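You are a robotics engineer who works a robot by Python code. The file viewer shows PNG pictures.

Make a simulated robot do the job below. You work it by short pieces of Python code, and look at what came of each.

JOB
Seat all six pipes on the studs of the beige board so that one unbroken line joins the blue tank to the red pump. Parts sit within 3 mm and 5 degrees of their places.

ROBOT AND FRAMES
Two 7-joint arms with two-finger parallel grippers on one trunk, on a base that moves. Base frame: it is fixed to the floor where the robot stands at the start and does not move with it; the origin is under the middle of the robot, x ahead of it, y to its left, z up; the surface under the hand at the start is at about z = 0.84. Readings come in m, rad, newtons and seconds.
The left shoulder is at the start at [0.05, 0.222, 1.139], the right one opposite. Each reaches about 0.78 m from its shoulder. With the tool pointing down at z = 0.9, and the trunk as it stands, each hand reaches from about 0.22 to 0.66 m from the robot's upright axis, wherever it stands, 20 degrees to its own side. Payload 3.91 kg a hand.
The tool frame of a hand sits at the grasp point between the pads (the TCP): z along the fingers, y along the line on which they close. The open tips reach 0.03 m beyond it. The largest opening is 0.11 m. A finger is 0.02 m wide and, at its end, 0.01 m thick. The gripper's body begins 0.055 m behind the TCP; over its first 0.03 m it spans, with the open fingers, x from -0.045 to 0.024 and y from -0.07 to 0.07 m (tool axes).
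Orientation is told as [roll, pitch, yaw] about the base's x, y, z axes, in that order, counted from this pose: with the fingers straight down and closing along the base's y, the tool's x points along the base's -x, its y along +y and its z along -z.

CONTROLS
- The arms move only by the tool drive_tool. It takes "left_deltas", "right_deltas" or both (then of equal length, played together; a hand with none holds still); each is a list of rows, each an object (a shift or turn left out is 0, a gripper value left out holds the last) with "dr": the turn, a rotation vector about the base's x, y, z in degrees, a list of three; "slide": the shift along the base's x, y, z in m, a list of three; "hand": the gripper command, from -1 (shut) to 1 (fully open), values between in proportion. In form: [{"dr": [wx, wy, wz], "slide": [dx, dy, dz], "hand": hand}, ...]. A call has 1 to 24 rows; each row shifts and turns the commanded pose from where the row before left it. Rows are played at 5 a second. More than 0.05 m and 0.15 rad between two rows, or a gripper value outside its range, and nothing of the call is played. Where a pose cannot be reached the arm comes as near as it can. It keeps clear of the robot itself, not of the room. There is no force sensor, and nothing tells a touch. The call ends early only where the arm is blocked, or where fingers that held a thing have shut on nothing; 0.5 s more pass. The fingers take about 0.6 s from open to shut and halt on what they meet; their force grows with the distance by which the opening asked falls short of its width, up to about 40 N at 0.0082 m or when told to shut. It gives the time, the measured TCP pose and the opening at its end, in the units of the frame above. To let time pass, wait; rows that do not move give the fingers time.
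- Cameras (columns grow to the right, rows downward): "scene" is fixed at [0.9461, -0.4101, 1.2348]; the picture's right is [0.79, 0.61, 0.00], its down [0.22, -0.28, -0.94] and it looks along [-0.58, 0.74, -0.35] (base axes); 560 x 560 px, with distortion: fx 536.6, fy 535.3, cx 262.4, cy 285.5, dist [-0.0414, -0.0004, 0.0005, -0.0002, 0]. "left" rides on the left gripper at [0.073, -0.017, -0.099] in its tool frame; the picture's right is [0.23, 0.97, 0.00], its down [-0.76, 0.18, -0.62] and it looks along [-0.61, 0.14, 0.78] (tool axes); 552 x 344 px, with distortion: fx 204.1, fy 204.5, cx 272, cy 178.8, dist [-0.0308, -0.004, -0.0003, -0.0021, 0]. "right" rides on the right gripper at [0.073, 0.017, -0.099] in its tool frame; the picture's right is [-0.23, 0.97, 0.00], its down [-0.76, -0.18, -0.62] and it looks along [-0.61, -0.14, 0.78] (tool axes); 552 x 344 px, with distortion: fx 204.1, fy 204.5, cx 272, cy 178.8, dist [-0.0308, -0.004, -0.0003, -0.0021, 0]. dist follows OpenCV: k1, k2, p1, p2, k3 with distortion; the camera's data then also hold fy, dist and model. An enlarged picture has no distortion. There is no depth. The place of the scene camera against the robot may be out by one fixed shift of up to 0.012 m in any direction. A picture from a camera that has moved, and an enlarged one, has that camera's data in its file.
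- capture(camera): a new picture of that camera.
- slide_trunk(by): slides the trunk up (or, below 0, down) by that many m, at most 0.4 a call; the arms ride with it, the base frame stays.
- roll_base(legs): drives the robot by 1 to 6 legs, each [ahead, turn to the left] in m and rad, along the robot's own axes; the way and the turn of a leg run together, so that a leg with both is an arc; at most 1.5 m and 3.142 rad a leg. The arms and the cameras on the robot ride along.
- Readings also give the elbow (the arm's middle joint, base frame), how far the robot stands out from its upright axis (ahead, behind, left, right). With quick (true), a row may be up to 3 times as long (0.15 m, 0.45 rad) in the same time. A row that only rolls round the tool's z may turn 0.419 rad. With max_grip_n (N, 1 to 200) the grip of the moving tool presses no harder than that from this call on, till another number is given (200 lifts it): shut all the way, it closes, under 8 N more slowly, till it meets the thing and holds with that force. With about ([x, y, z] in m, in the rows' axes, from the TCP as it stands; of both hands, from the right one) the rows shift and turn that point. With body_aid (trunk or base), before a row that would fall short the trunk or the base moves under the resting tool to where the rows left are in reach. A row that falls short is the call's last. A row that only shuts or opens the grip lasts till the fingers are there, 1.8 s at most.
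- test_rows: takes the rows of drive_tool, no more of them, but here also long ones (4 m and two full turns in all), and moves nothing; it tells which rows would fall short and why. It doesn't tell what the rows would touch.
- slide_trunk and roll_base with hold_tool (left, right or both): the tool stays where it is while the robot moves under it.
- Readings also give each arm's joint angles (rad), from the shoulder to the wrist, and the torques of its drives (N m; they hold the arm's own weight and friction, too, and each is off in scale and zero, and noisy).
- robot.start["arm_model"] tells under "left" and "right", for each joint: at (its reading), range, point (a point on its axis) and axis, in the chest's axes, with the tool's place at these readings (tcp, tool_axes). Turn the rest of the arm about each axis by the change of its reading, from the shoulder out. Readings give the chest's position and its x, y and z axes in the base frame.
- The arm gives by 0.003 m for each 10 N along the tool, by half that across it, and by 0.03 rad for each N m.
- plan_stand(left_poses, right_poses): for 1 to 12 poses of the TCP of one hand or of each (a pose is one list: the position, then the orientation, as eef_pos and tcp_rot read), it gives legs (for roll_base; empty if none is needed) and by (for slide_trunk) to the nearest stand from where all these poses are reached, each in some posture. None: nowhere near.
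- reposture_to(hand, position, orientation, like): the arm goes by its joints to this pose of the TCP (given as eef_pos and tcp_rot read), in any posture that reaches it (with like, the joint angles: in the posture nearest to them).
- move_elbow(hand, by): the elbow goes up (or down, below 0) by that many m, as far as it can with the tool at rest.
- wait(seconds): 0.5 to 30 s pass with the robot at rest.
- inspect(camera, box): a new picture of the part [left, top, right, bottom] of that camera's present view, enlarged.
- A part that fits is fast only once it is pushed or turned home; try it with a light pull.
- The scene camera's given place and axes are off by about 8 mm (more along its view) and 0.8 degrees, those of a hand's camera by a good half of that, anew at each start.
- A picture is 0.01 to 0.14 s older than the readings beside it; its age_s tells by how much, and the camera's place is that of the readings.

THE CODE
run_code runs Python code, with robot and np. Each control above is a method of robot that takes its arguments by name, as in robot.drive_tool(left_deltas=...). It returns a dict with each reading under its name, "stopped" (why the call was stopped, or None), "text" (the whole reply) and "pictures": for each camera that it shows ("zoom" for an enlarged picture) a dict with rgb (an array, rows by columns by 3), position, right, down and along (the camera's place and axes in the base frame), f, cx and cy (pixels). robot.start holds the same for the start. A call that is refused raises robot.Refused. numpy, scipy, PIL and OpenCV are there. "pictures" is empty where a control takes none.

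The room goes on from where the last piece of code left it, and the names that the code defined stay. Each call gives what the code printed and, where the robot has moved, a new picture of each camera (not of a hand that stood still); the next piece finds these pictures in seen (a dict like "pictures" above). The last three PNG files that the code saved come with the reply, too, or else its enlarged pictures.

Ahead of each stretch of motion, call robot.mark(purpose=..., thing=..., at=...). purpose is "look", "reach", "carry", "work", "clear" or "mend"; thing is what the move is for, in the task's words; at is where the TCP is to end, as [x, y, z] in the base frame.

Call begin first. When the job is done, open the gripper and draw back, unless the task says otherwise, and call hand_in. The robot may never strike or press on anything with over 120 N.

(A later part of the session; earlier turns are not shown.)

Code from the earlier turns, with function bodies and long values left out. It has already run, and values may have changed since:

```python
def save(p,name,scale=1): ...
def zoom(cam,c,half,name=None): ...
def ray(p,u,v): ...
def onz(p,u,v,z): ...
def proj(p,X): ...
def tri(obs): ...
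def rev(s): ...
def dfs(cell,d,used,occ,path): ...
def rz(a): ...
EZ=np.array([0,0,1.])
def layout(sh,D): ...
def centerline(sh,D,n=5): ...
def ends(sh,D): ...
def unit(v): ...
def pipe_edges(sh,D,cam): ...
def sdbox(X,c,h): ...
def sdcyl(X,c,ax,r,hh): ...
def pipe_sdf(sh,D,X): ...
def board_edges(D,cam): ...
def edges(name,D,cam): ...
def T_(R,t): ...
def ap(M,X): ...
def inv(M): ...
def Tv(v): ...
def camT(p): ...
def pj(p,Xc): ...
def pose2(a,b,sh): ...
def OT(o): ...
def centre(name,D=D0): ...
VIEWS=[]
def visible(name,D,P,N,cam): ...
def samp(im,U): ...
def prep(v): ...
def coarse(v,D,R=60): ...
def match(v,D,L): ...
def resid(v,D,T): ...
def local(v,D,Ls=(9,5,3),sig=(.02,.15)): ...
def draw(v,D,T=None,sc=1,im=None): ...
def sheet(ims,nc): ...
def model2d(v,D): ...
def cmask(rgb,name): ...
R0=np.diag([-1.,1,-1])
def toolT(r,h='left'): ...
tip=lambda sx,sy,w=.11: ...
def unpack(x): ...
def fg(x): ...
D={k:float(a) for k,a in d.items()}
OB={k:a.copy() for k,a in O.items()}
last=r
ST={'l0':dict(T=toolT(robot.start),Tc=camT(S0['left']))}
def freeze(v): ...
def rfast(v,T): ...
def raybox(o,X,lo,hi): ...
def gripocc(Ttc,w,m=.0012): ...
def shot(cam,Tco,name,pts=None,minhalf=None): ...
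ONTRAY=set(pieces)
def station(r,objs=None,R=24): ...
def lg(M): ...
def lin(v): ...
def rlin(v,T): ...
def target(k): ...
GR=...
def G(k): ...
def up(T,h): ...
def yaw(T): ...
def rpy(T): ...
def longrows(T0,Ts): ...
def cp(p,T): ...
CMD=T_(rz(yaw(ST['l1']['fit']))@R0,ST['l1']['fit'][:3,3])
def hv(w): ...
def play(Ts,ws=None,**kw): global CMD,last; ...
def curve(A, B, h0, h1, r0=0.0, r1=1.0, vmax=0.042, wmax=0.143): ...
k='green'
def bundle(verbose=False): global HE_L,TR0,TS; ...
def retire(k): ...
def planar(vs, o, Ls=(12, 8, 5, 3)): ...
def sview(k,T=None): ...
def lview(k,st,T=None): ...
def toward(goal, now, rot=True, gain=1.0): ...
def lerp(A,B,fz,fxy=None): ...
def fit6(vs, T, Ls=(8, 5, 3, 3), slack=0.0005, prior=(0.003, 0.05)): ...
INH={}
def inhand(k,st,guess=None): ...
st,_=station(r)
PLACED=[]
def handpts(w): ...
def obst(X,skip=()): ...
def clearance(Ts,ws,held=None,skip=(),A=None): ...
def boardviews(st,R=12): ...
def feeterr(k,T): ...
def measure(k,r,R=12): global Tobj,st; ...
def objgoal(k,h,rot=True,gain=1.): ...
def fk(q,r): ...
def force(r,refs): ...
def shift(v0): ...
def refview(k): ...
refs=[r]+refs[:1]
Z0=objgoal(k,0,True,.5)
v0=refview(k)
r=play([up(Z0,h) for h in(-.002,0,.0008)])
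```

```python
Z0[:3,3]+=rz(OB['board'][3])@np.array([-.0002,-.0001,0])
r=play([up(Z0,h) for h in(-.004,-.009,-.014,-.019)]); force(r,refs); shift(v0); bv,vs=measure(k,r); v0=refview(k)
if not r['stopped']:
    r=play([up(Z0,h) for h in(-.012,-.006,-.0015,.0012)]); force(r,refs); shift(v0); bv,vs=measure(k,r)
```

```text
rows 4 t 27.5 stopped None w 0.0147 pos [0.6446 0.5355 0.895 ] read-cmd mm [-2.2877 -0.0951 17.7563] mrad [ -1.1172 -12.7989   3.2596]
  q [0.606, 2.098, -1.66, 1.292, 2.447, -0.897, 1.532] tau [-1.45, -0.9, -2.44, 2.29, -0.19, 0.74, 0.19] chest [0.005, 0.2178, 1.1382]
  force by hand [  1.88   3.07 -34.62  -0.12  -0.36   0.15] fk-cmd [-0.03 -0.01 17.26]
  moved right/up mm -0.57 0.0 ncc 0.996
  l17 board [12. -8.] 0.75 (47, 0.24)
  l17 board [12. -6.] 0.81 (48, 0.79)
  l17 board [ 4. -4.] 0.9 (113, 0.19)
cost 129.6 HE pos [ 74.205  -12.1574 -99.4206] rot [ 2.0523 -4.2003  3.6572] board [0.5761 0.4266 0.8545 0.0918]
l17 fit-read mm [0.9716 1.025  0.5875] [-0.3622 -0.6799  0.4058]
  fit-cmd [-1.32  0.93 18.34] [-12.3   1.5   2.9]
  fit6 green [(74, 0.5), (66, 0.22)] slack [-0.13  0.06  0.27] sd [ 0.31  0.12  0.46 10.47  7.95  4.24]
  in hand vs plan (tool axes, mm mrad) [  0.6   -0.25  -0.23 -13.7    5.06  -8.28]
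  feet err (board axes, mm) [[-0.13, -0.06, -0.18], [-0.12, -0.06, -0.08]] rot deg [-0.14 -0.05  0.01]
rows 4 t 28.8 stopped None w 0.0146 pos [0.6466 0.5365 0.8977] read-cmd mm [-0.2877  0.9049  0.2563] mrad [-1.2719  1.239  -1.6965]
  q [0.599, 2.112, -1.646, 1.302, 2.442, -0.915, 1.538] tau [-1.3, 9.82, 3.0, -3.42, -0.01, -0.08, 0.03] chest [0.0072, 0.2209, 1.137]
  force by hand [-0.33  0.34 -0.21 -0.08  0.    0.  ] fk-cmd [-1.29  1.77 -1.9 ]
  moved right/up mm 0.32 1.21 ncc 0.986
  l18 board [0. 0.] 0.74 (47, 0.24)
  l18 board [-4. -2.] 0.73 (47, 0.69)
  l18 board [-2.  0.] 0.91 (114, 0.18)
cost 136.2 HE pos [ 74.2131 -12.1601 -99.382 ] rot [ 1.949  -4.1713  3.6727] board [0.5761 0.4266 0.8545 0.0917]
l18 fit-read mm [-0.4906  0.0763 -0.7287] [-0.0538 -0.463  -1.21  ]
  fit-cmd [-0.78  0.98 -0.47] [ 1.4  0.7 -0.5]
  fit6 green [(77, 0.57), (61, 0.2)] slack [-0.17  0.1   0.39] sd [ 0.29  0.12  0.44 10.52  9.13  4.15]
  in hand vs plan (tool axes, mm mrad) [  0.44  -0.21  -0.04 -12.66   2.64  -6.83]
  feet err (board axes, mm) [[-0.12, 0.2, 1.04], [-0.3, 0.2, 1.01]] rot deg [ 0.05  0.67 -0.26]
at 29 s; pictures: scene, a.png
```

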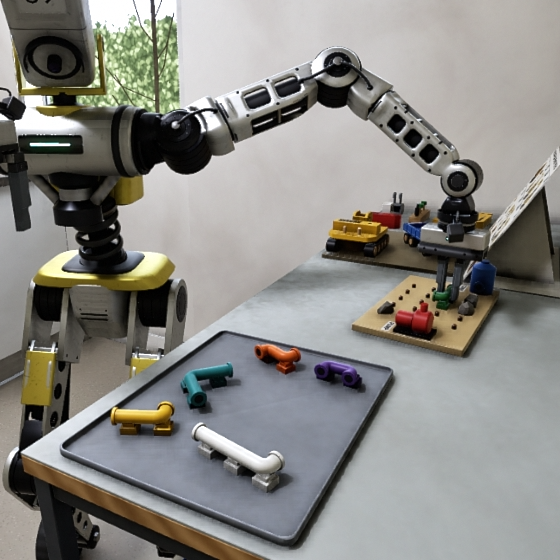

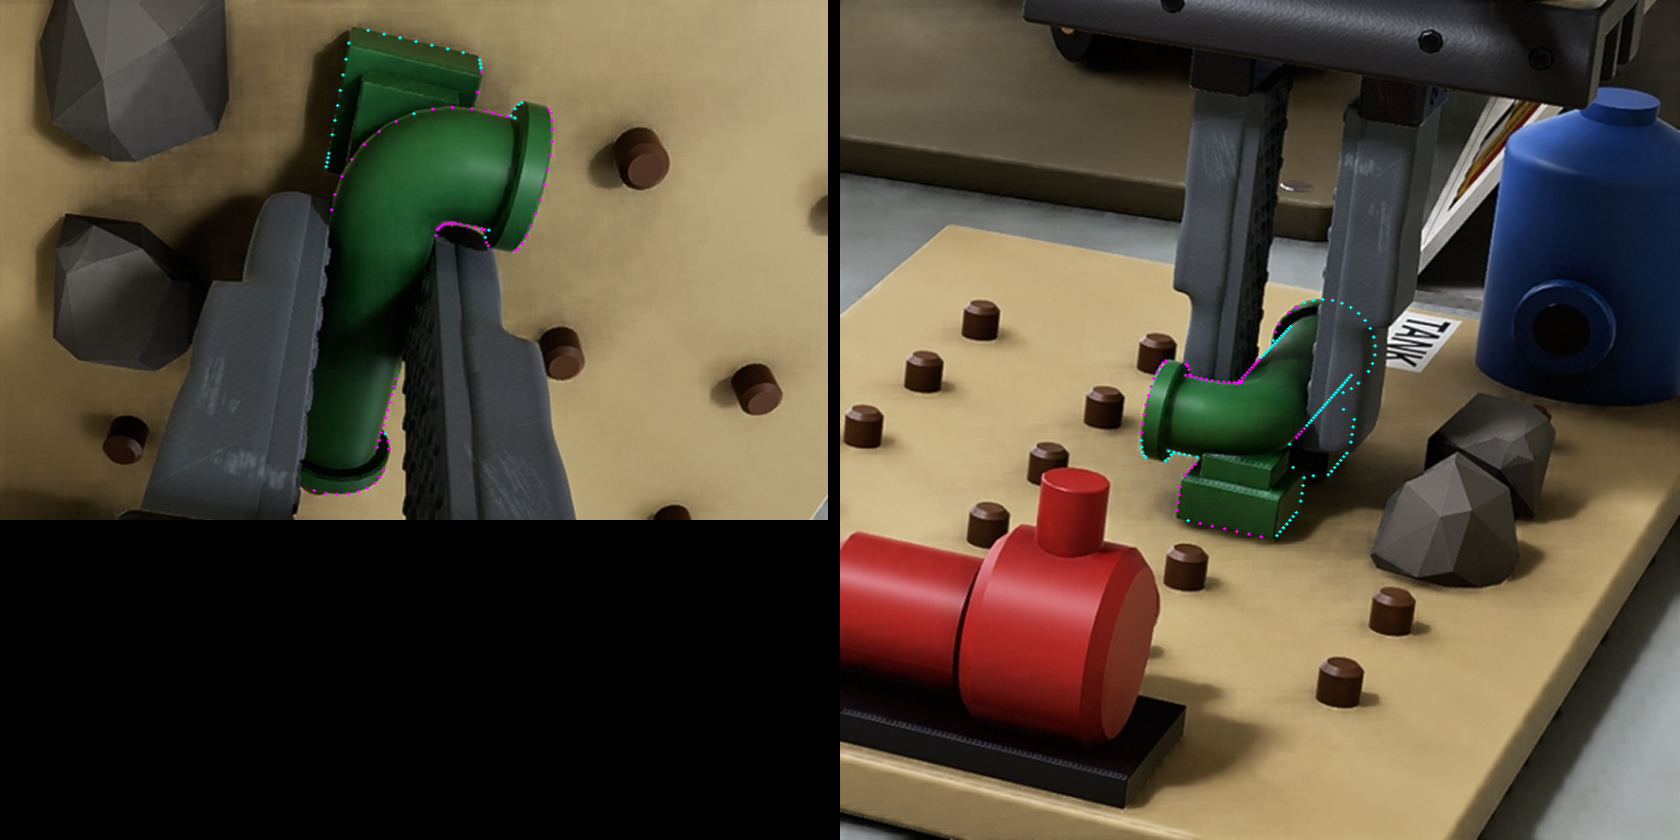

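```python
VIEWS[:]=[v for v in VIEWS if v['st'] not in ['l%d'%i for i in(8,9,10,11,12,13,15,16,17,18)]]
r=play([up(Z0,h) for h in(-.0015,-.004,-.0006)])
robot.mark(purpose='clear',thing='green pipe',at=up(Z0,.03)[:3,3].tolist())
r=play([CMD],[.024]); HELD=None; PLACED.append(k)
def check(k,r):
    global st
    st,_=station(r,[]); boardviews(st); bundle()
    vs=[v for v in(lview(k,st,target(k)),sview(k,target(k))) if v is not None]; T=fit6(vs,target(k)); feeterr(k,T); save(sheet([draw(v,D,sc=1.5) for v in vs],2),'a.png')
check(k,r)
k='orange'; g=OT(OB[k])@G(k)
Ts=curve(CMD,up(g,.036),.09,.07,.15,.85); n=len(Ts); ws=list(np.interp(np.arange(n),[2,n-4],[.024,.076])); print(n,clearance(Ts,ws)); print(np.array([np.r_[T[:3,3],np.degrees(yaw(T)),w] for T,w in zip(Ts,ws)]))
```

```text
rows 3 t 29.7 stopped None w 0.0146 pos [0.6456 0.5354 0.8956] read-cmd mm [-1.2877 -0.1951 -0.0437] mrad [-1.112  -0.7546 -1.7036]
  q [0.6, 2.108, -1.648, 1.302, 2.44, -0.911, 1.539] tau [-1.09, 8.85, 2.21, -3.15, -0.02, -0.13, 0.01] chest [0.007, 0.2208, 1.1371]
rows 1 t 30.3 stopped None w 0.0233 pos [0.6463 0.5366 0.8955] read-cmd mm [-0.5877  1.0049 -0.1437] mrad [0.801  0.4033 1.3003]
  q [0.6, 2.108, -1.649, 1.302, 2.44, -0.909, 1.539] tau [-0.89, 9.48, 3.21, -3.39, -0.02, -0.02, 0.09] chest [0.0071, 0.2209, 1.1371]
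  l19 board [-6.  4.] 0.78 (46, 0.24)
  l19 board [-6.  8.] 0.84 (49, 0.75)
  l19 board [-2.  2.] 0.91 (104, 0.18)
cost 79.5 HE pos [ 74.0415 -11.9636 -99.4973] rot [ 2.9483 -5.0181  3.6256] board [0.5762 0.4267 0.8544 0.0915]
l19 fit-read mm [-0.2303 -0.6103 -0.5777] [-0.1586  0.556   0.6018]
  fit6 green [(121, 0.48), (70, 0.23)] slack [-0.12  0.04  0.18] sd [0.28 0.08 0.39 7.93 5.43 3.08]
  feet err (board axes, mm) [[-0.13, -0.42, 0.06], [-0.2, -0.42, -0.01]] rot deg [ 0.1   0.26 -0.09]
13 {'pump': 28.9, 'tank': 54.4, 'rock': 1.9, 'orange': 17.6, 'purple': 24.9, 'green': 1.9}
[[ 0.6468  0.5352  0.9084 94.6355  0.024 ]
 [ 0.6437  0.5258  0.9315 94.6167  0.024 ]
 [ 0.6336  0.4947  0.9504 93.2119  0.024 ]
 [ 0.6211  0.4561  0.9605 91.0401  0.0314]
 [ 0.6083  0.4166  0.966  88.8683  0.0389]
 [ 0.5954  0.3768  0.9688 86.6964  0.0463]
 [ 0.5825  0.3369  0.9696 84.5246  0.0537]
 [ 0.5696  0.2971  0.9685 82.3528  0.0611]
 [ 0.5567  0.2574  0.9651 80.181   0.0686]
 [ 0.544   0.2181  0.9584 78.0091  0.076 ]
 [ 0.533   0.184   0.9456 76.6044  0.076 ]
 [ 0.5282  0.1694  0.9261 76.5856  0.076 ]
 [ 0.528   0.1686  0.9134 76.5856  0.076 ]]
at 30 s; pictures: scene, left, a.png
```

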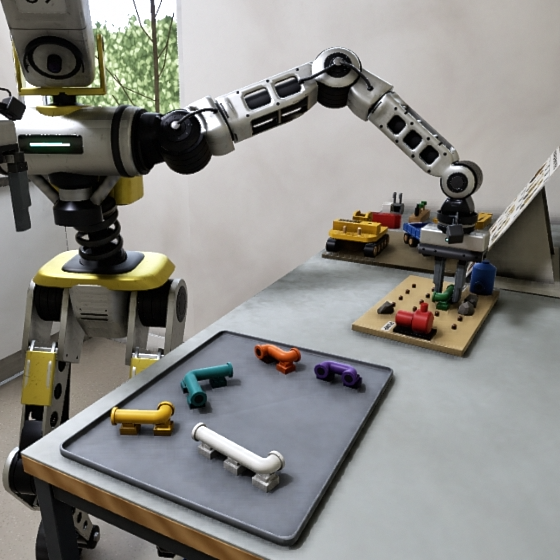

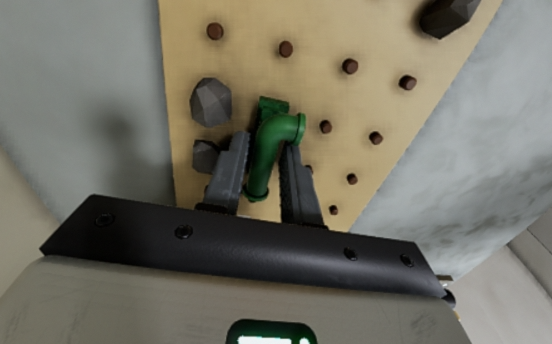

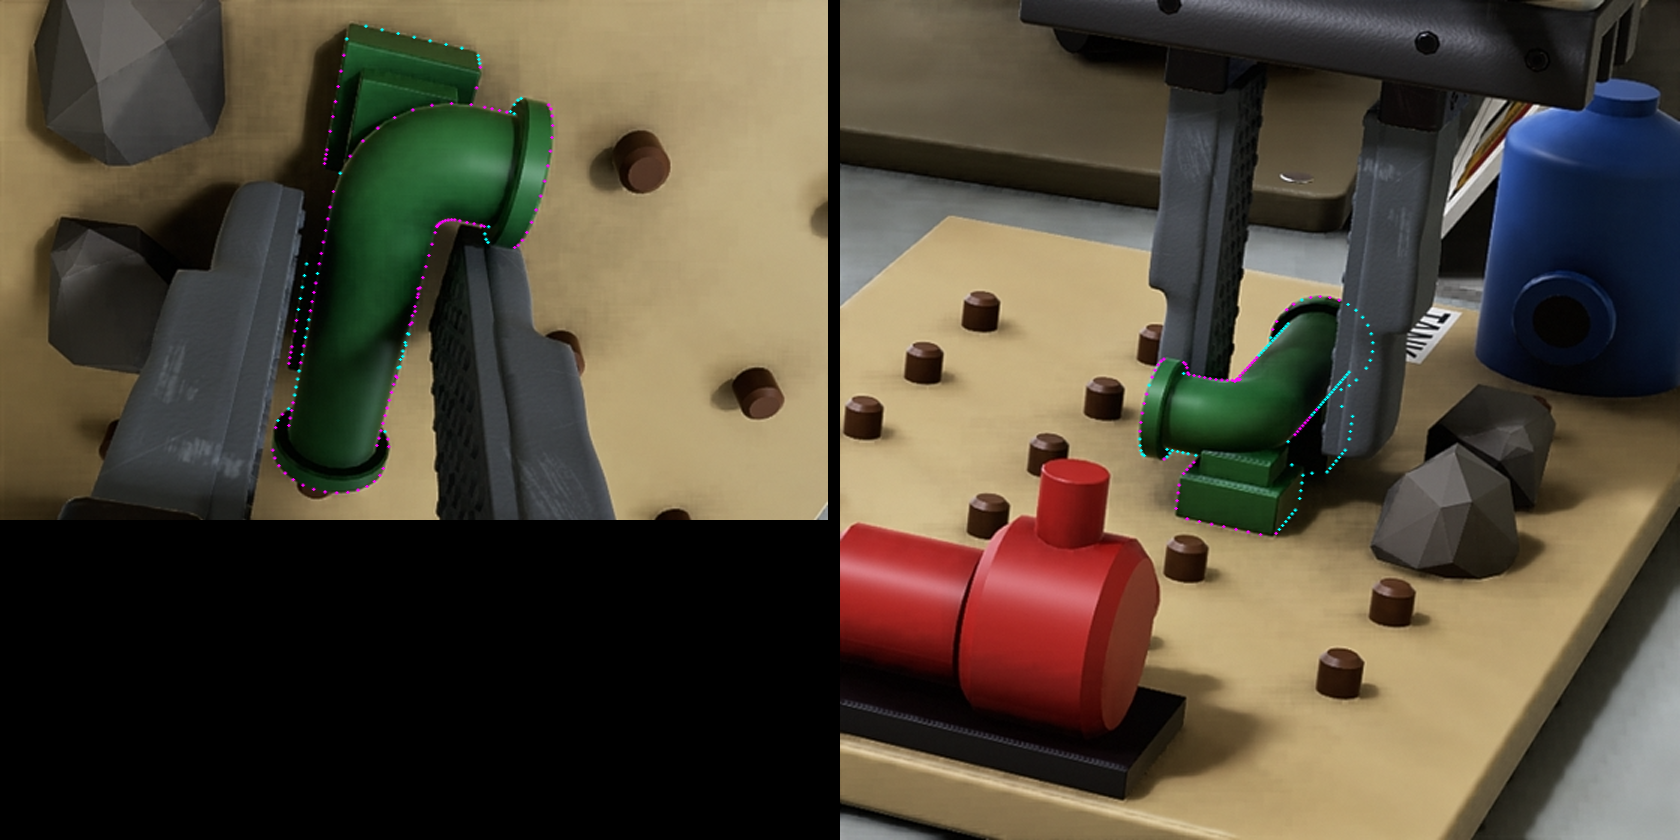

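```python
GR['orange']=([0,-.02,.0335],0); GR['purple']=([0,.02,.0335],0)
def approach(k,w0,w1,h,h0=.055,h1=.065):
    global st,g
    for k2 in ONTRAY:
        o,n,e=planar([sview(k2)],OB[k2],(6,3))
        if k2==k or np.abs(o-OB[k2])[:2].max()>.001 or n[0]<50: print('scene check',k2,((o-OB[k2])*1000).round(2),n,e)
        if k2==k: assert n[0]>50 and e<.6 and np.abs(o-OB[k2])[:2].max()<.002
    g=OT(OB[k])@G(k); Ts=curve(CMD,up(g,h),h0,h1,.06,.9); n=len(Ts); ws=list(np.interp(np.arange(n),[1,n-4],[w0,w1])); c=clearance(Ts,ws); print(n,c); assert min(c.values())>5
    robot.mark(purpose='reach',thing=k+' pipe',at=g[:3,3].tolist())
    r=play(Ts,ws); st,vs=station(r); bundle(); g=OT(OB[k])@G(k)
    print('grasp err (tool axes)',(lg(inv(g)@ST[st].get('fit',ST[st]['T']))*1000).round(2))
    if vs: save(sheet([draw(v,D,sc=1.5) for v in vs],2),'a.png')
    return r
r=play([up(CMD,.012),up(CMD,.032)])
r=approach('orange',.024,.076,.036)
```

```text
rows 2 t 31.2 stopped None w 0.0233 pos [0.6458 0.5373 0.9275] read-cmd mm [-1.0877  1.7049 -0.1437] mrad [-0.1952  0.3221 -1.6999]
  q [0.581, 2.171, -1.587, 1.319, 2.431, -0.974, 1.546] tau [-1.95, 9.78, 3.37, -3.78, 0.02, -0.08, 0.01] chest [0.0072, 0.2209, 1.1372]
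scene check orange [ 0.18 -0.15  0.   -0.03] [159] 0.23
13 {'pump': 31.6, 'rock': 24.5, 'orange': 18.0, 'purple': 25.2, 'green': 19.6}
rows 13 t 34.2 stopped None w 0.0759 pos [0.5265 0.1681 0.9141] read-cmd mm [-1.4722 -0.4726  0.2113] mrad [ 3.1974 -3.844   1.324 ]
  q [-0.255, 2.264, -0.361, 2.093, 2.005, -0.738, 2.653] tau [6.33, 6.02, 3.06, -1.72, -0.03, 0.07, -0.05] chest [0.0071, 0.2209, 1.137]
l20 orange [-4. -8.] (183, 0.32)
l20 purple [-2. -6.] (101, 0.37)
cost 83.0 HE pos [ 73.8654 -11.9456 -99.4638] rot [ 3.0688 -4.7428  3.1494] board [0.5763 0.4267 0.8543 0.0921]
l20 fit-read mm [-0.1552  0.6397  0.3393] [ 0.2849 -0.1087  0.4056]
grasp err (tool axes) [  0.16   1.82 -36.63   3.29  -4.11   2.02]
at 34 s; pictures: scene, left, a.png
```

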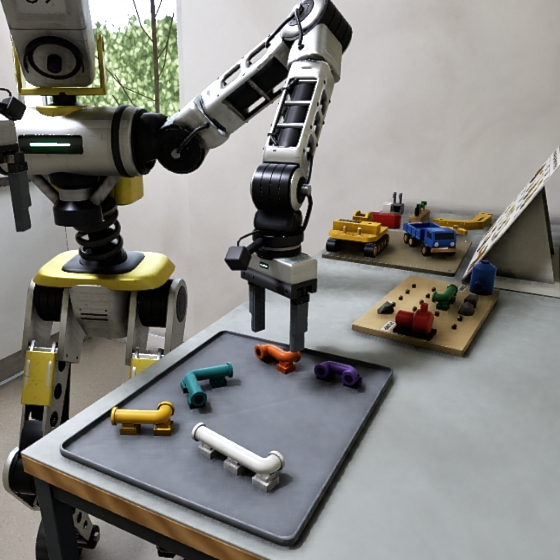

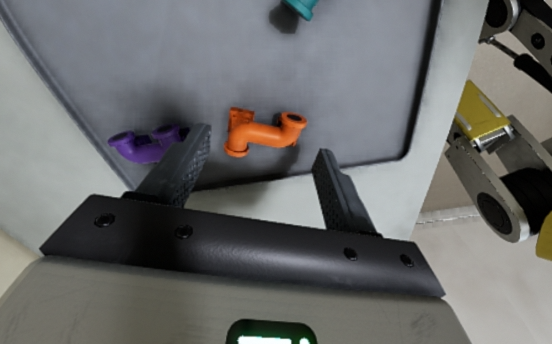

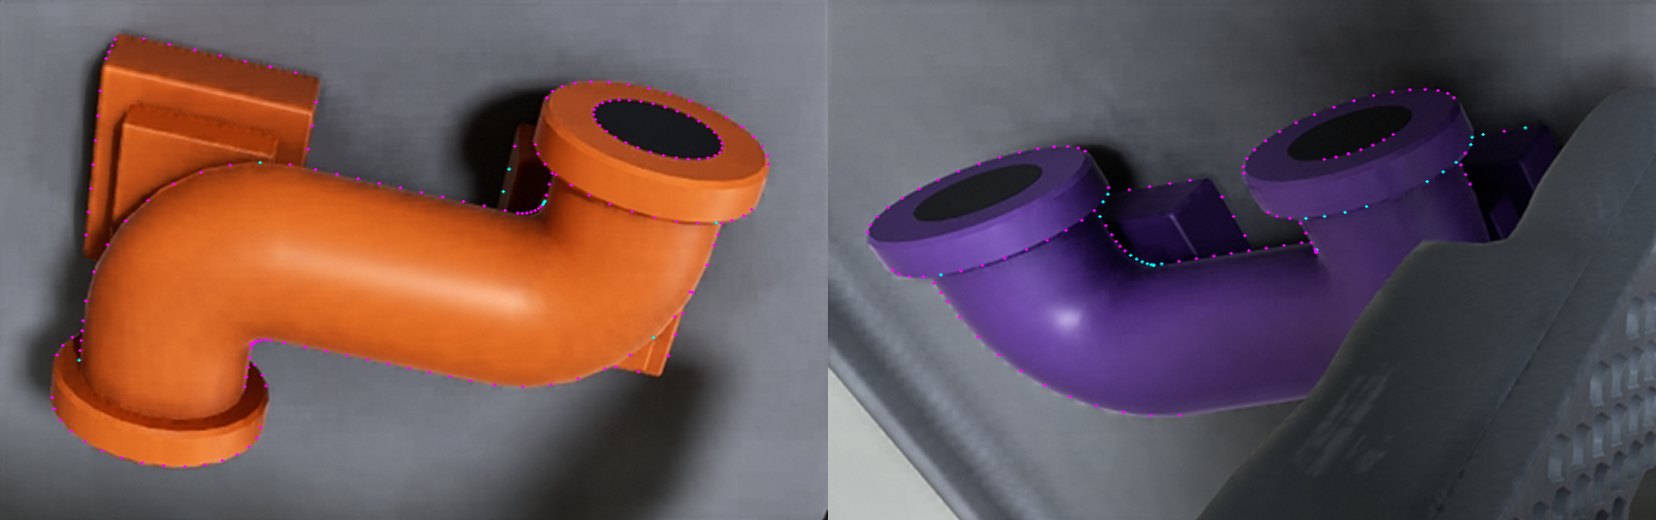

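```python
def grasp(k,w,fz=(.35,.75,1),fxy=(.7,1,1)):
    global st,HELD
    g=OT(OB[k])@G(k); Ts=lerp(CMD,toward(g,ST[st].get('fit',ST[st]['T']),gain=.5),fz,fxy); ws=list(np.linspace(last['left_grip_width'],w,len(Ts)+1)[1:]); print(clearance(Ts,ws))
    r=play(Ts,ws); st,vs=station(r,[k]); assert vs; bundle()
    e=lg(inv(OT(OB[k])@G(k))@ST[st]['fit'])*1000; print('grasp err (tool axes)',e.round(2))
    if np.abs(e[:3]).max()>1.6: print('not closing'); return r
    r=play([CMD],[0]); ONTRAY.discard(k); HELD=k; F=ST[st]['fit']
    st,_=station(r,[]); ST[st]['fit']=F
    T,vs=inhand(k,st,OT(OB[k])); save(sheet([draw(v,D,sc=1.5) for v in vs],2),'a.png'); return r
r=grasp(k,.072)
```

```text
{'orange': 4.5, 'purple': 15.5}
rows 3 t 35.2 stopped None w 0.0723 pos [0.5292 0.1682 0.8764] read-cmd mm [-0.5767 -0.1138 -0.8544] mrad [ 2.8768 -5.4501  0.3197]
  q [-0.417, 2.227, -0.316, 2.054, 1.923, -0.646, 2.709] tau [6.9, 6.86, 2.94, -1.44, 0.03, 0.07, -0.02] chest [0.0082, 0.2192, 1.1383]
l21 orange [ 6. -2.] (179, 0.22)
cost 84.4 HE pos [ 73.9153 -11.9533 -99.5201] rot [ 3.1454 -5.0889  3.4903] board [0.5762 0.4266 0.8543 0.0916]
l21 fit-read mm [0.6258 0.2015 0.3058] [0.2315 0.1285 0.4198]
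grasp err (tool axes) [-0.36 -1.78  1.11  3.23 -1.87  1.95]
not closing
at 35 s; pictures: scene, left, 222_zoom.png
```

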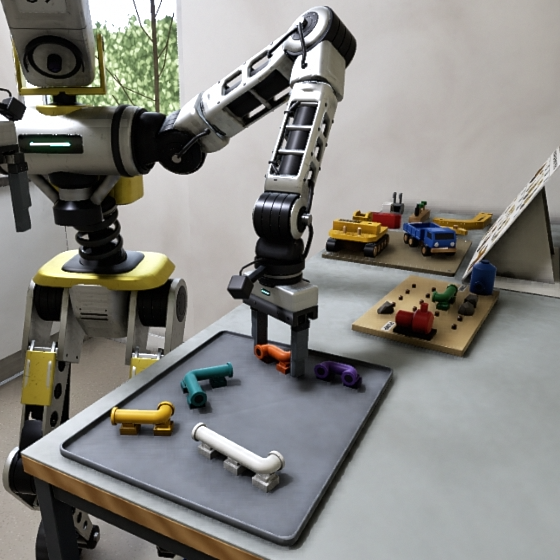

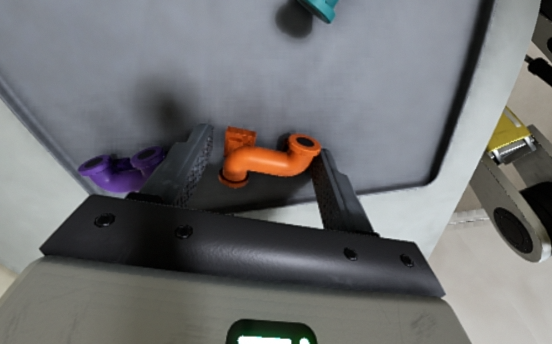

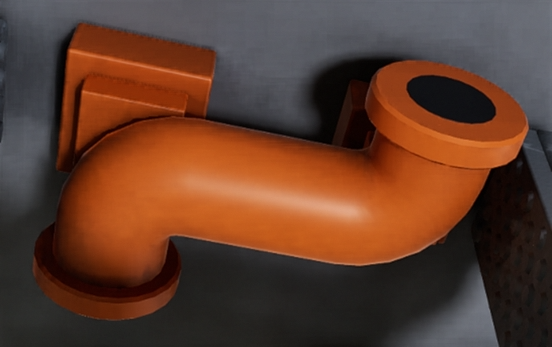

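```python
def close(k):
    global st,HELD
    r=play([CMD],[0]); ONTRAY.discard(k); HELD=k; F=ST[st]['fit']
    st,_=station(r,[]); ST[st]['fit']=F
    T,vs=inhand(k,st,F@inv(G(k))@T_(np.eye(3),EZ*(OB[k][2]-(F@inv(G(k)))[2,3]))); save(sheet([draw(v,D,sc=1.5) for v in vs],2),'a.png'); return r
r=close(k)
goal=target(k)@inv(INH[k])
Ts=curve(CMD,up(goal,.028),.10,.08,.1,.85); print(len(Ts),clearance(Ts,[.06]*len(Ts),k)); print(np.array([np.r_[T[:3,3],np.degrees(yaw(T))] for T in Ts]))
print(clearance([goal],[.068],k,A=up(goal,.028)))
```

```text
rows 1 t 36.2 stopped None w 0.0594 pos [0.5287 0.1679 0.8777] read-cmd mm [-1.0767 -0.4138  0.4456] mrad [-0.8335  0.5696 -0.6813]
  q [-0.407, 2.22, -0.323, 2.054, 1.929, -0.648, 2.697] tau [6.29, 6.9, 3.34, -1.24, 0.0, -0.06, 0.1] chest [0.008, 0.2192, 1.1384]
  fit6 orange [(166, 0.23), (120, 0.28)] slack [-0.18  0.22  0.5 ] sd [0.11 0.05 0.2  5.3  4.81 3.02]
  in hand vs plan (tool axes, mm mrad) [  0.65  -0.08  -0.98 -14.25  -1.2   -7.17]
15 {'pump': 27.2, 'tank': 7.6, 'rock': 14.5, 'teal': 57.9, 'purple': 22.0, 'green': 7.8}
[[ 0.5299  0.1686  0.8891 76.6434]
 [ 0.5318  0.1748  0.911  76.9403]
 [ 0.5394  0.1996  0.9328 78.436 ]
 [ 0.5508  0.2368  0.9475 80.2069]
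 [ 0.5627  0.2759  0.9567 81.9777]
 [ 0.5749  0.3155  0.963  83.7486]
 [ 0.5871  0.3554  0.9673 85.5194]
 [ 0.5994  0.3954  0.9699 87.2903]
 [ 0.6116  0.4355  0.9709 89.0611]
 [ 0.6239  0.4755  0.9701 90.832 ]
 [ 0.6362  0.5155  0.967  92.6028]
 [ 0.6482  0.5547  0.9598 94.2699]
 [ 0.6573  0.5845  0.9461 94.8381]
 [ 0.6606  0.5952  0.9267 94.8381]
 [ 0.6608  0.5957  0.9148 94.8381]]
{'tank': 1.8, 'rock': 13.1, 'green': 1.7}
at 36 s; pictures: scene, left, a.png
```

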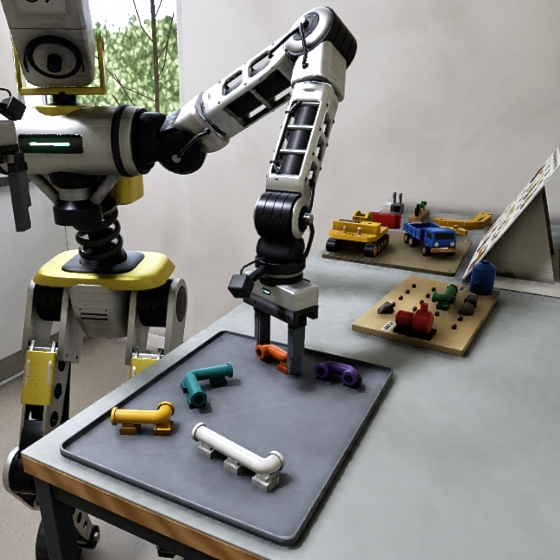

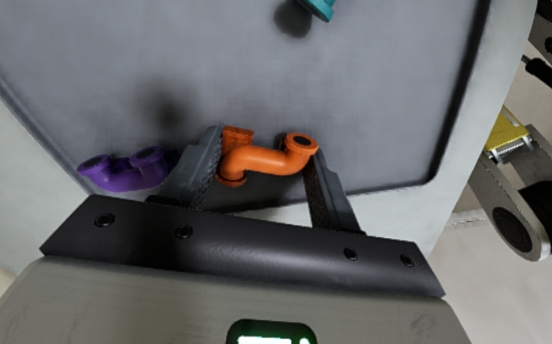

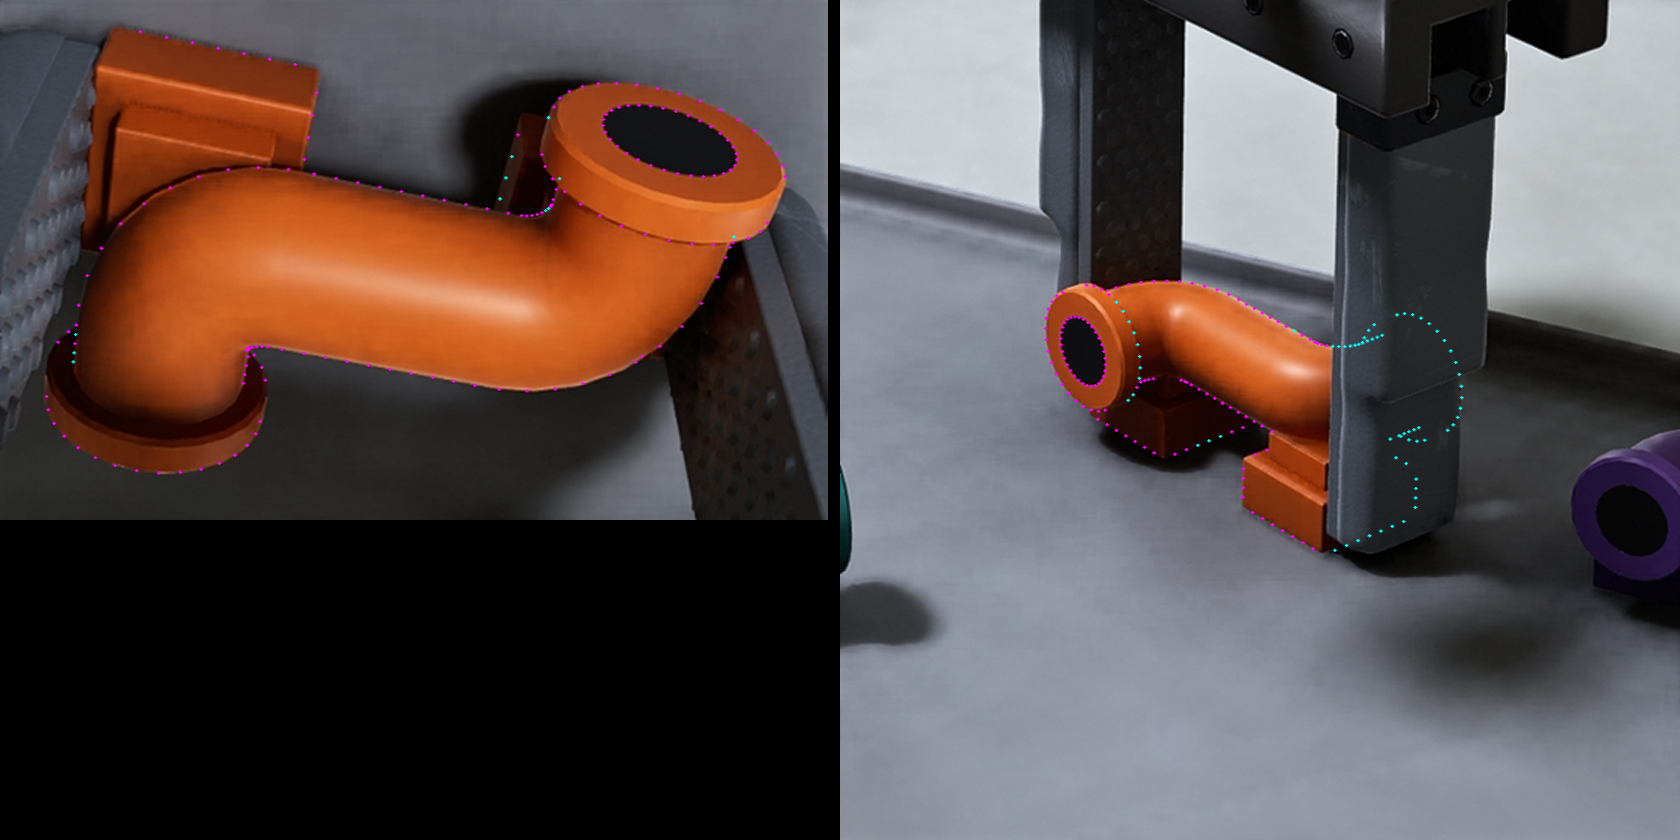

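```python
def level(T): return T_(rz(yaw(T))@R0,T[:3,3])
def inhand(k,st,guess=None):
    F=ST[st].get('fit',ST[st]['T']); T=F@INH[k] if guess is None else guess
    vs=[v for v in(lview(k,st,T),sview(k,T)) if v is not None and v['p'] is not None]; T=fit6(vs,T,prior=(.003,np.array([.006,.006,.03]))); INH[k]=inv(F)@T
    print('  in hand vs plan (tool axes, mm mrad)',(lg(INH[k]@G(k)@T_(np.eye(3),EZ*.022))*1000-[0,0,22,0,0,0]).round(2)); return T,vs
def carry(k,h,h0=.10,h1=.075,r0=.1,r1=.88):
    goal=level(target(k)@inv(INH[k])); Ts=curve(CMD,up(goal,h+.006),h0,h1,r0,r1,vmax=.04)+[up(goal,h)]; c=clearance(Ts,[last['left_grip_width']]*len(Ts),k); print(len(Ts),c); assert min(c.values())>4.5
    robot.mark(purpose='carry',thing=k+' pipe',at=goal[:3,3].tolist())
    r=play(Ts); bv,vs=measure(k,r,24); return r
r=carry(k,.027); refs=[r]
```

```text
17 {'pump': 27.2, 'tank': 6.3, 'rock': 14.0, 'teal': 57.9, 'purple': 22.2, 'green': 7.1}
rows 17 t 40.0 stopped None w 0.0594 pos [0.6611 0.596  0.9117] read-cmd mm [ 0.3479  0.2617 -2.1223] mrad [4.7262 3.4152 1.7701]
  q [0.826, 2.051, -1.775, 0.993, 2.407, -1.108, 1.381] tau [-2.41, 8.6, 3.06, -3.39, 0.02, 0.02, 0.09] chest [0.008, 0.2193, 1.138]
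  l23 board [0. 0.] 0.84 (149, 0.14)
cost 84.8 HE pos [ 73.8981 -11.9447 -99.5195] rot [ 3.2099 -5.1521  3.5616] board [0.5763 0.4266 0.8543 0.0916]
l23 fit-read mm [-0.0533  0.1536 -0.0067] [-0.0104  0.2133  0.6184]
  fit-cmd [ 0.29  0.42 -2.13] [ 3.  -4.8  1.1]
  fit6 orange [(172, 0.22), (144, 0.39)] slack [0.02 0.04 0.15] sd [0.11 0.05 0.18 4.17 3.86 2.61]
  in hand vs plan (tool axes, mm mrad) [  0.44  -0.05  -0.81 -10.1   -2.65  -5.98]
  feet err (board axes, mm) [[-0.21, 0.83, 24.96], [-0.22, 0.83, 24.44]] rot deg [ 0.43  0.75 -0.  ]
at 40 s; pictures: scene, left, a.png
```

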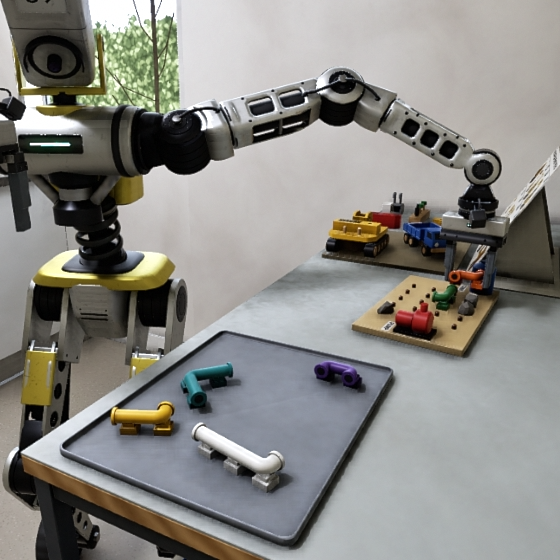

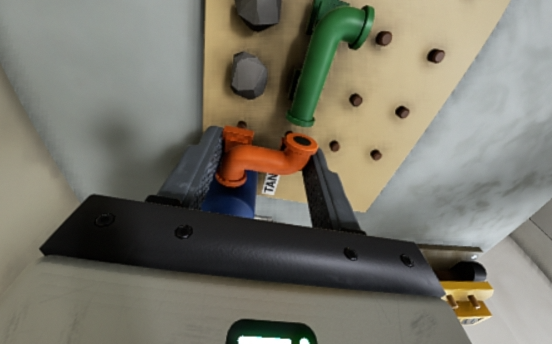

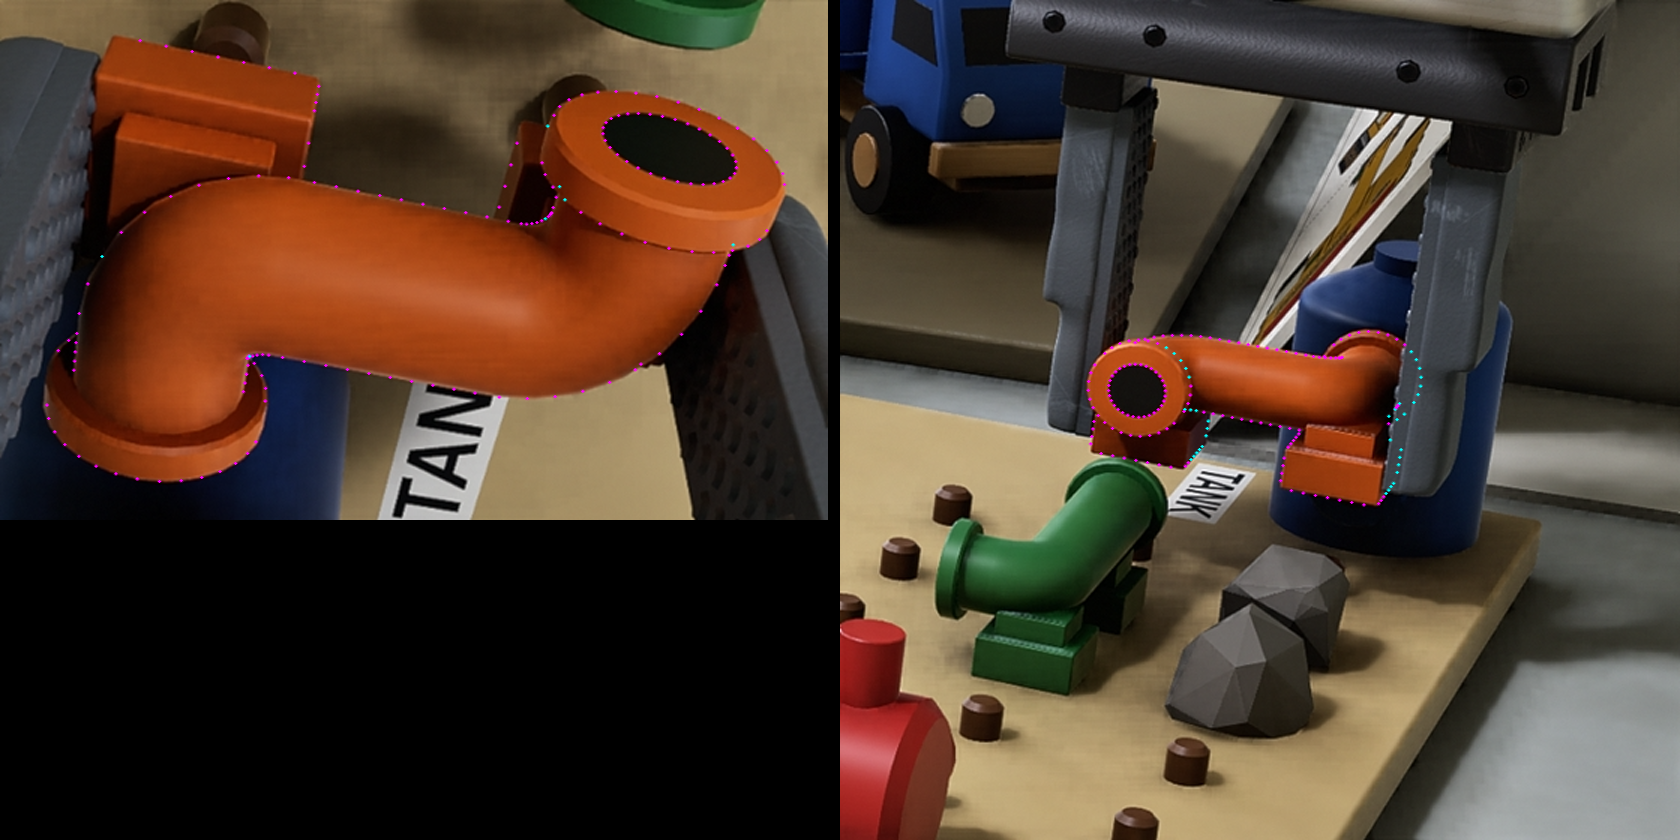

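```python
def seat(k,gain=.5):
    global Z0,refs
    r=play(lerp(CMD,objgoal(k,.0095,True,gain),[.3,.7,1],[.8,1,1])); force(r,refs); measure(k,r); e=feeterr(k,Tobj)
    if np.abs(e[:,:2]).max()>1.5 or np.abs(e[:,2]-9.5).max()>2: print('not seating'); return r
    refs=refs+[r]; Z0=objgoal(k,0,False)
    robot.mark(purpose='work',thing=k+' pipe',at=Z0[:3,3].tolist())
    r=play(lerp(CMD,up(Z0,-.004),[.2,.45,.75,1],[.9,1,1,1])); force(r,refs); n0=len(VIEWS); measure(k,r); del VIEWS[n0:]; return r
r=seat(k)
```

```text
rows 3 t 40.9 stopped None w 0.0594 pos [0.661  0.5967 0.898 ] read-cmd mm [ 0.1811  1.6624 -0.6219] mrad [-3.5112  2.2751 -0.2564]
  q [0.86, 2.028, -1.826, 0.983, 2.419, -1.079, 1.368] tau [-2.4, 8.34, 2.99, -3.81, 0.01, -0.05, 0.06] chest [0.0081, 0.2193, 1.138]
  force by hand [ 0.02  0.31  0.59 -0.06  0.06 -0.02] fk-cmd [ 0.71  0.54 -2.65]
  l24 board [0. 2.] 0.78 (145, 0.11)
cost 86.3 HE pos [ 73.9342 -11.9438 -99.4893] rot [ 3.1403 -5.0671  3.3855] board [0.5762 0.4267 0.8543 0.0918]
l24 fit-read mm [ 0.2778 -0.6044 -0.5963] [ 0.3162 -0.11   -0.5963]
  fit-cmd [ 0.46  1.06 -1.22] [2.3 3.2 0.4]
  fit6 orange [(161, 0.23), (103, 0.47)] slack [-0.07  0.02  0.15] sd [0.12 0.05 0.2  4.32 4.08 2.86]
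  in hand vs plan (tool axes, mm mrad) [ 0.37 -0.03 -0.62 -7.06 -4.02 -4.65]
  feet err (board axes, mm) [[0.33, 0.43, 10.25], [0.33, 0.34, 10.14]] rot deg [-0.16  0.16 -0.13]
  feet err (board axes, mm) [[0.33, 0.43, 10.25], [0.33, 0.34, 10.14]] rot deg [-0.16  0.16 -0.13]
rows 4 t 42.0 stopped None w 0.0594 pos [0.6614 0.5961 0.8878] read-cmd mm [0.8699 1.4764 3.3756] mrad [-1.3507  0.448   3.7548]
  q [0.883, 2.014, -1.864, 0.981, 2.429, -1.054, 1.367] tau [-2.28, 6.12, -0.06, -1.94, -0.16, -0.65, 0.04] chest [0.007, 0.2203, 1.1413]
  force by hand [-3.8   1.82 -9.59 -0.27 -0.06 -0.01] fk-cmd [-0.6   1.93  4.82]
  l25 board [-4.  0.] 0.79 (137, 0.11)
cost 88.6 HE pos [ 73.9552 -11.8913 -99.4699] rot [ 3.138  -5.3117  3.5764] board [0.5763 0.4267 0.8543 0.0915]
l25 fit-read mm [-0.8881 -0.4791 -0.3951] [0.0384 0.1206 0.3024]
  fit-cmd [-0.02  1.    2.98] [0.5 1.4 3.5]
  fit6 orange [(117, 0.38), (63, 0.33)] slack [0.03 0.05 0.08] sd [0.18 0.06 0.26 4.85 4.65 3.96]
  in hand vs plan (tool axes, mm mrad) [ 0.42 -0.04 -0.69 -7.72 -4.88 -3.47]
  feet err (board axes, mm) [[-0.54, -0.01, 0.29], [-0.54, -0.02, 0.22]] rot deg [-0.01  0.1  -0.01]
at 42 s; pictures: scene, left, a.png
```

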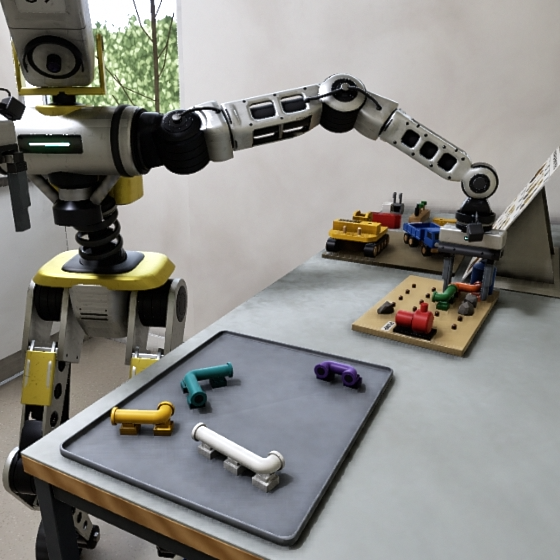

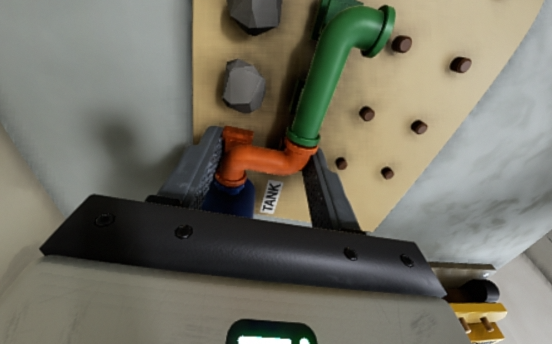

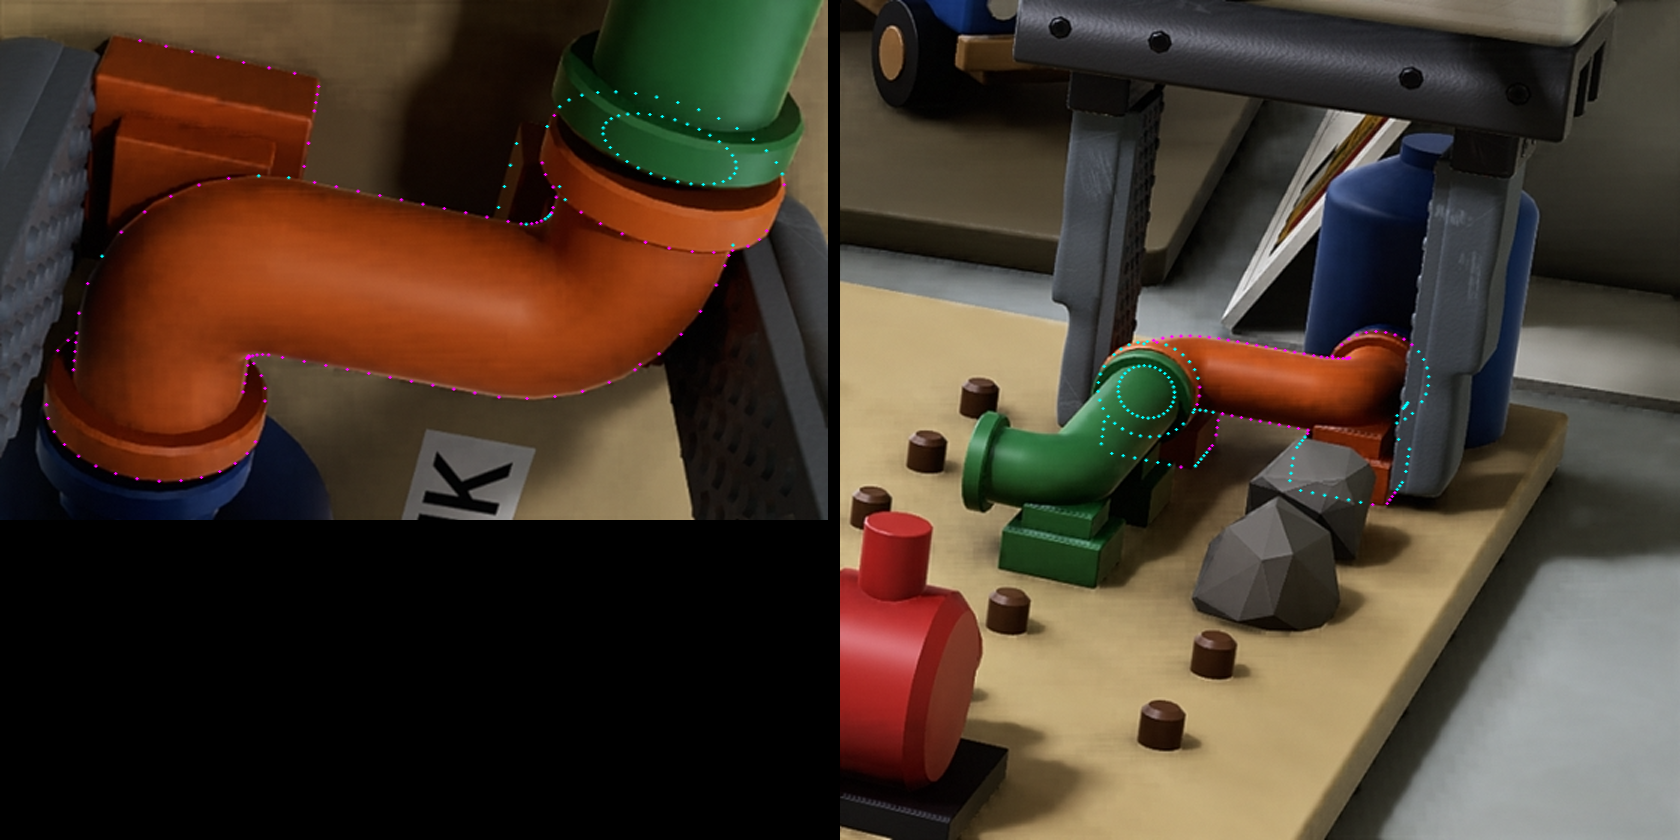

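```python
def release(k,w,h):
    global HELD
    robot.mark(purpose='clear',thing=k+' pipe',at=up(Z0,h)[:3,3].tolist())
    A=up(Z0,-.0005); r=play([A,A,up(Z0,h*.35),up(Z0,h)],[None,w,None,None]); HELD=None; PLACED.append(k); check(k,r); return r
r=release(k,.069,.038)
g=OT(OB['purple'])@G('purple'); print(robot.test_rows(left_deltas=longrows(CMD,[up(CMD,.04),up(g,.08),up(g,.036),g]))['text'])
```

```text
rows 4 t 43.5 stopped None w 0.0693 pos [0.659  0.5953 0.924 ] read-cmd mm [-1.5301  0.6764 -2.4244] mrad [0.4707 2.6127 2.7487]
  q [0.78, 2.087, -1.737, 1.028, 2.426, -1.112, 1.381] tau [-1.75, 8.26, 3.08, -3.63, 0.07, -0.1, -0.04] chest [0.0074, 0.2206, 1.1375]
  l26 board [-4.  0.] 0.86 (154, 0.13)
cost 89.0 HE pos [ 73.9368 -11.9274 -99.54  ] rot [ 3.2111 -5.1228  3.6313] board [0.5763 0.4267 0.8543 0.0915]
l26 fit-read mm [-0.7813 -0.3952  0.8671] [-0.8094  0.3692  0.2675]
  fit6 orange [(140, 0.35), (85, 0.22)] slack [0.17 0.21 0.45] sd [0.14 0.05 0.28 5.8  5.45 3.76]
  feet err (board axes, mm) [[-0.55, 0.1, -0.33], [-0.55, 0.02, -0.33]] rot deg [ 0.19 -0.   -0.12]
every row is in reach
at 43 s; pictures: scene, left, a.png
```

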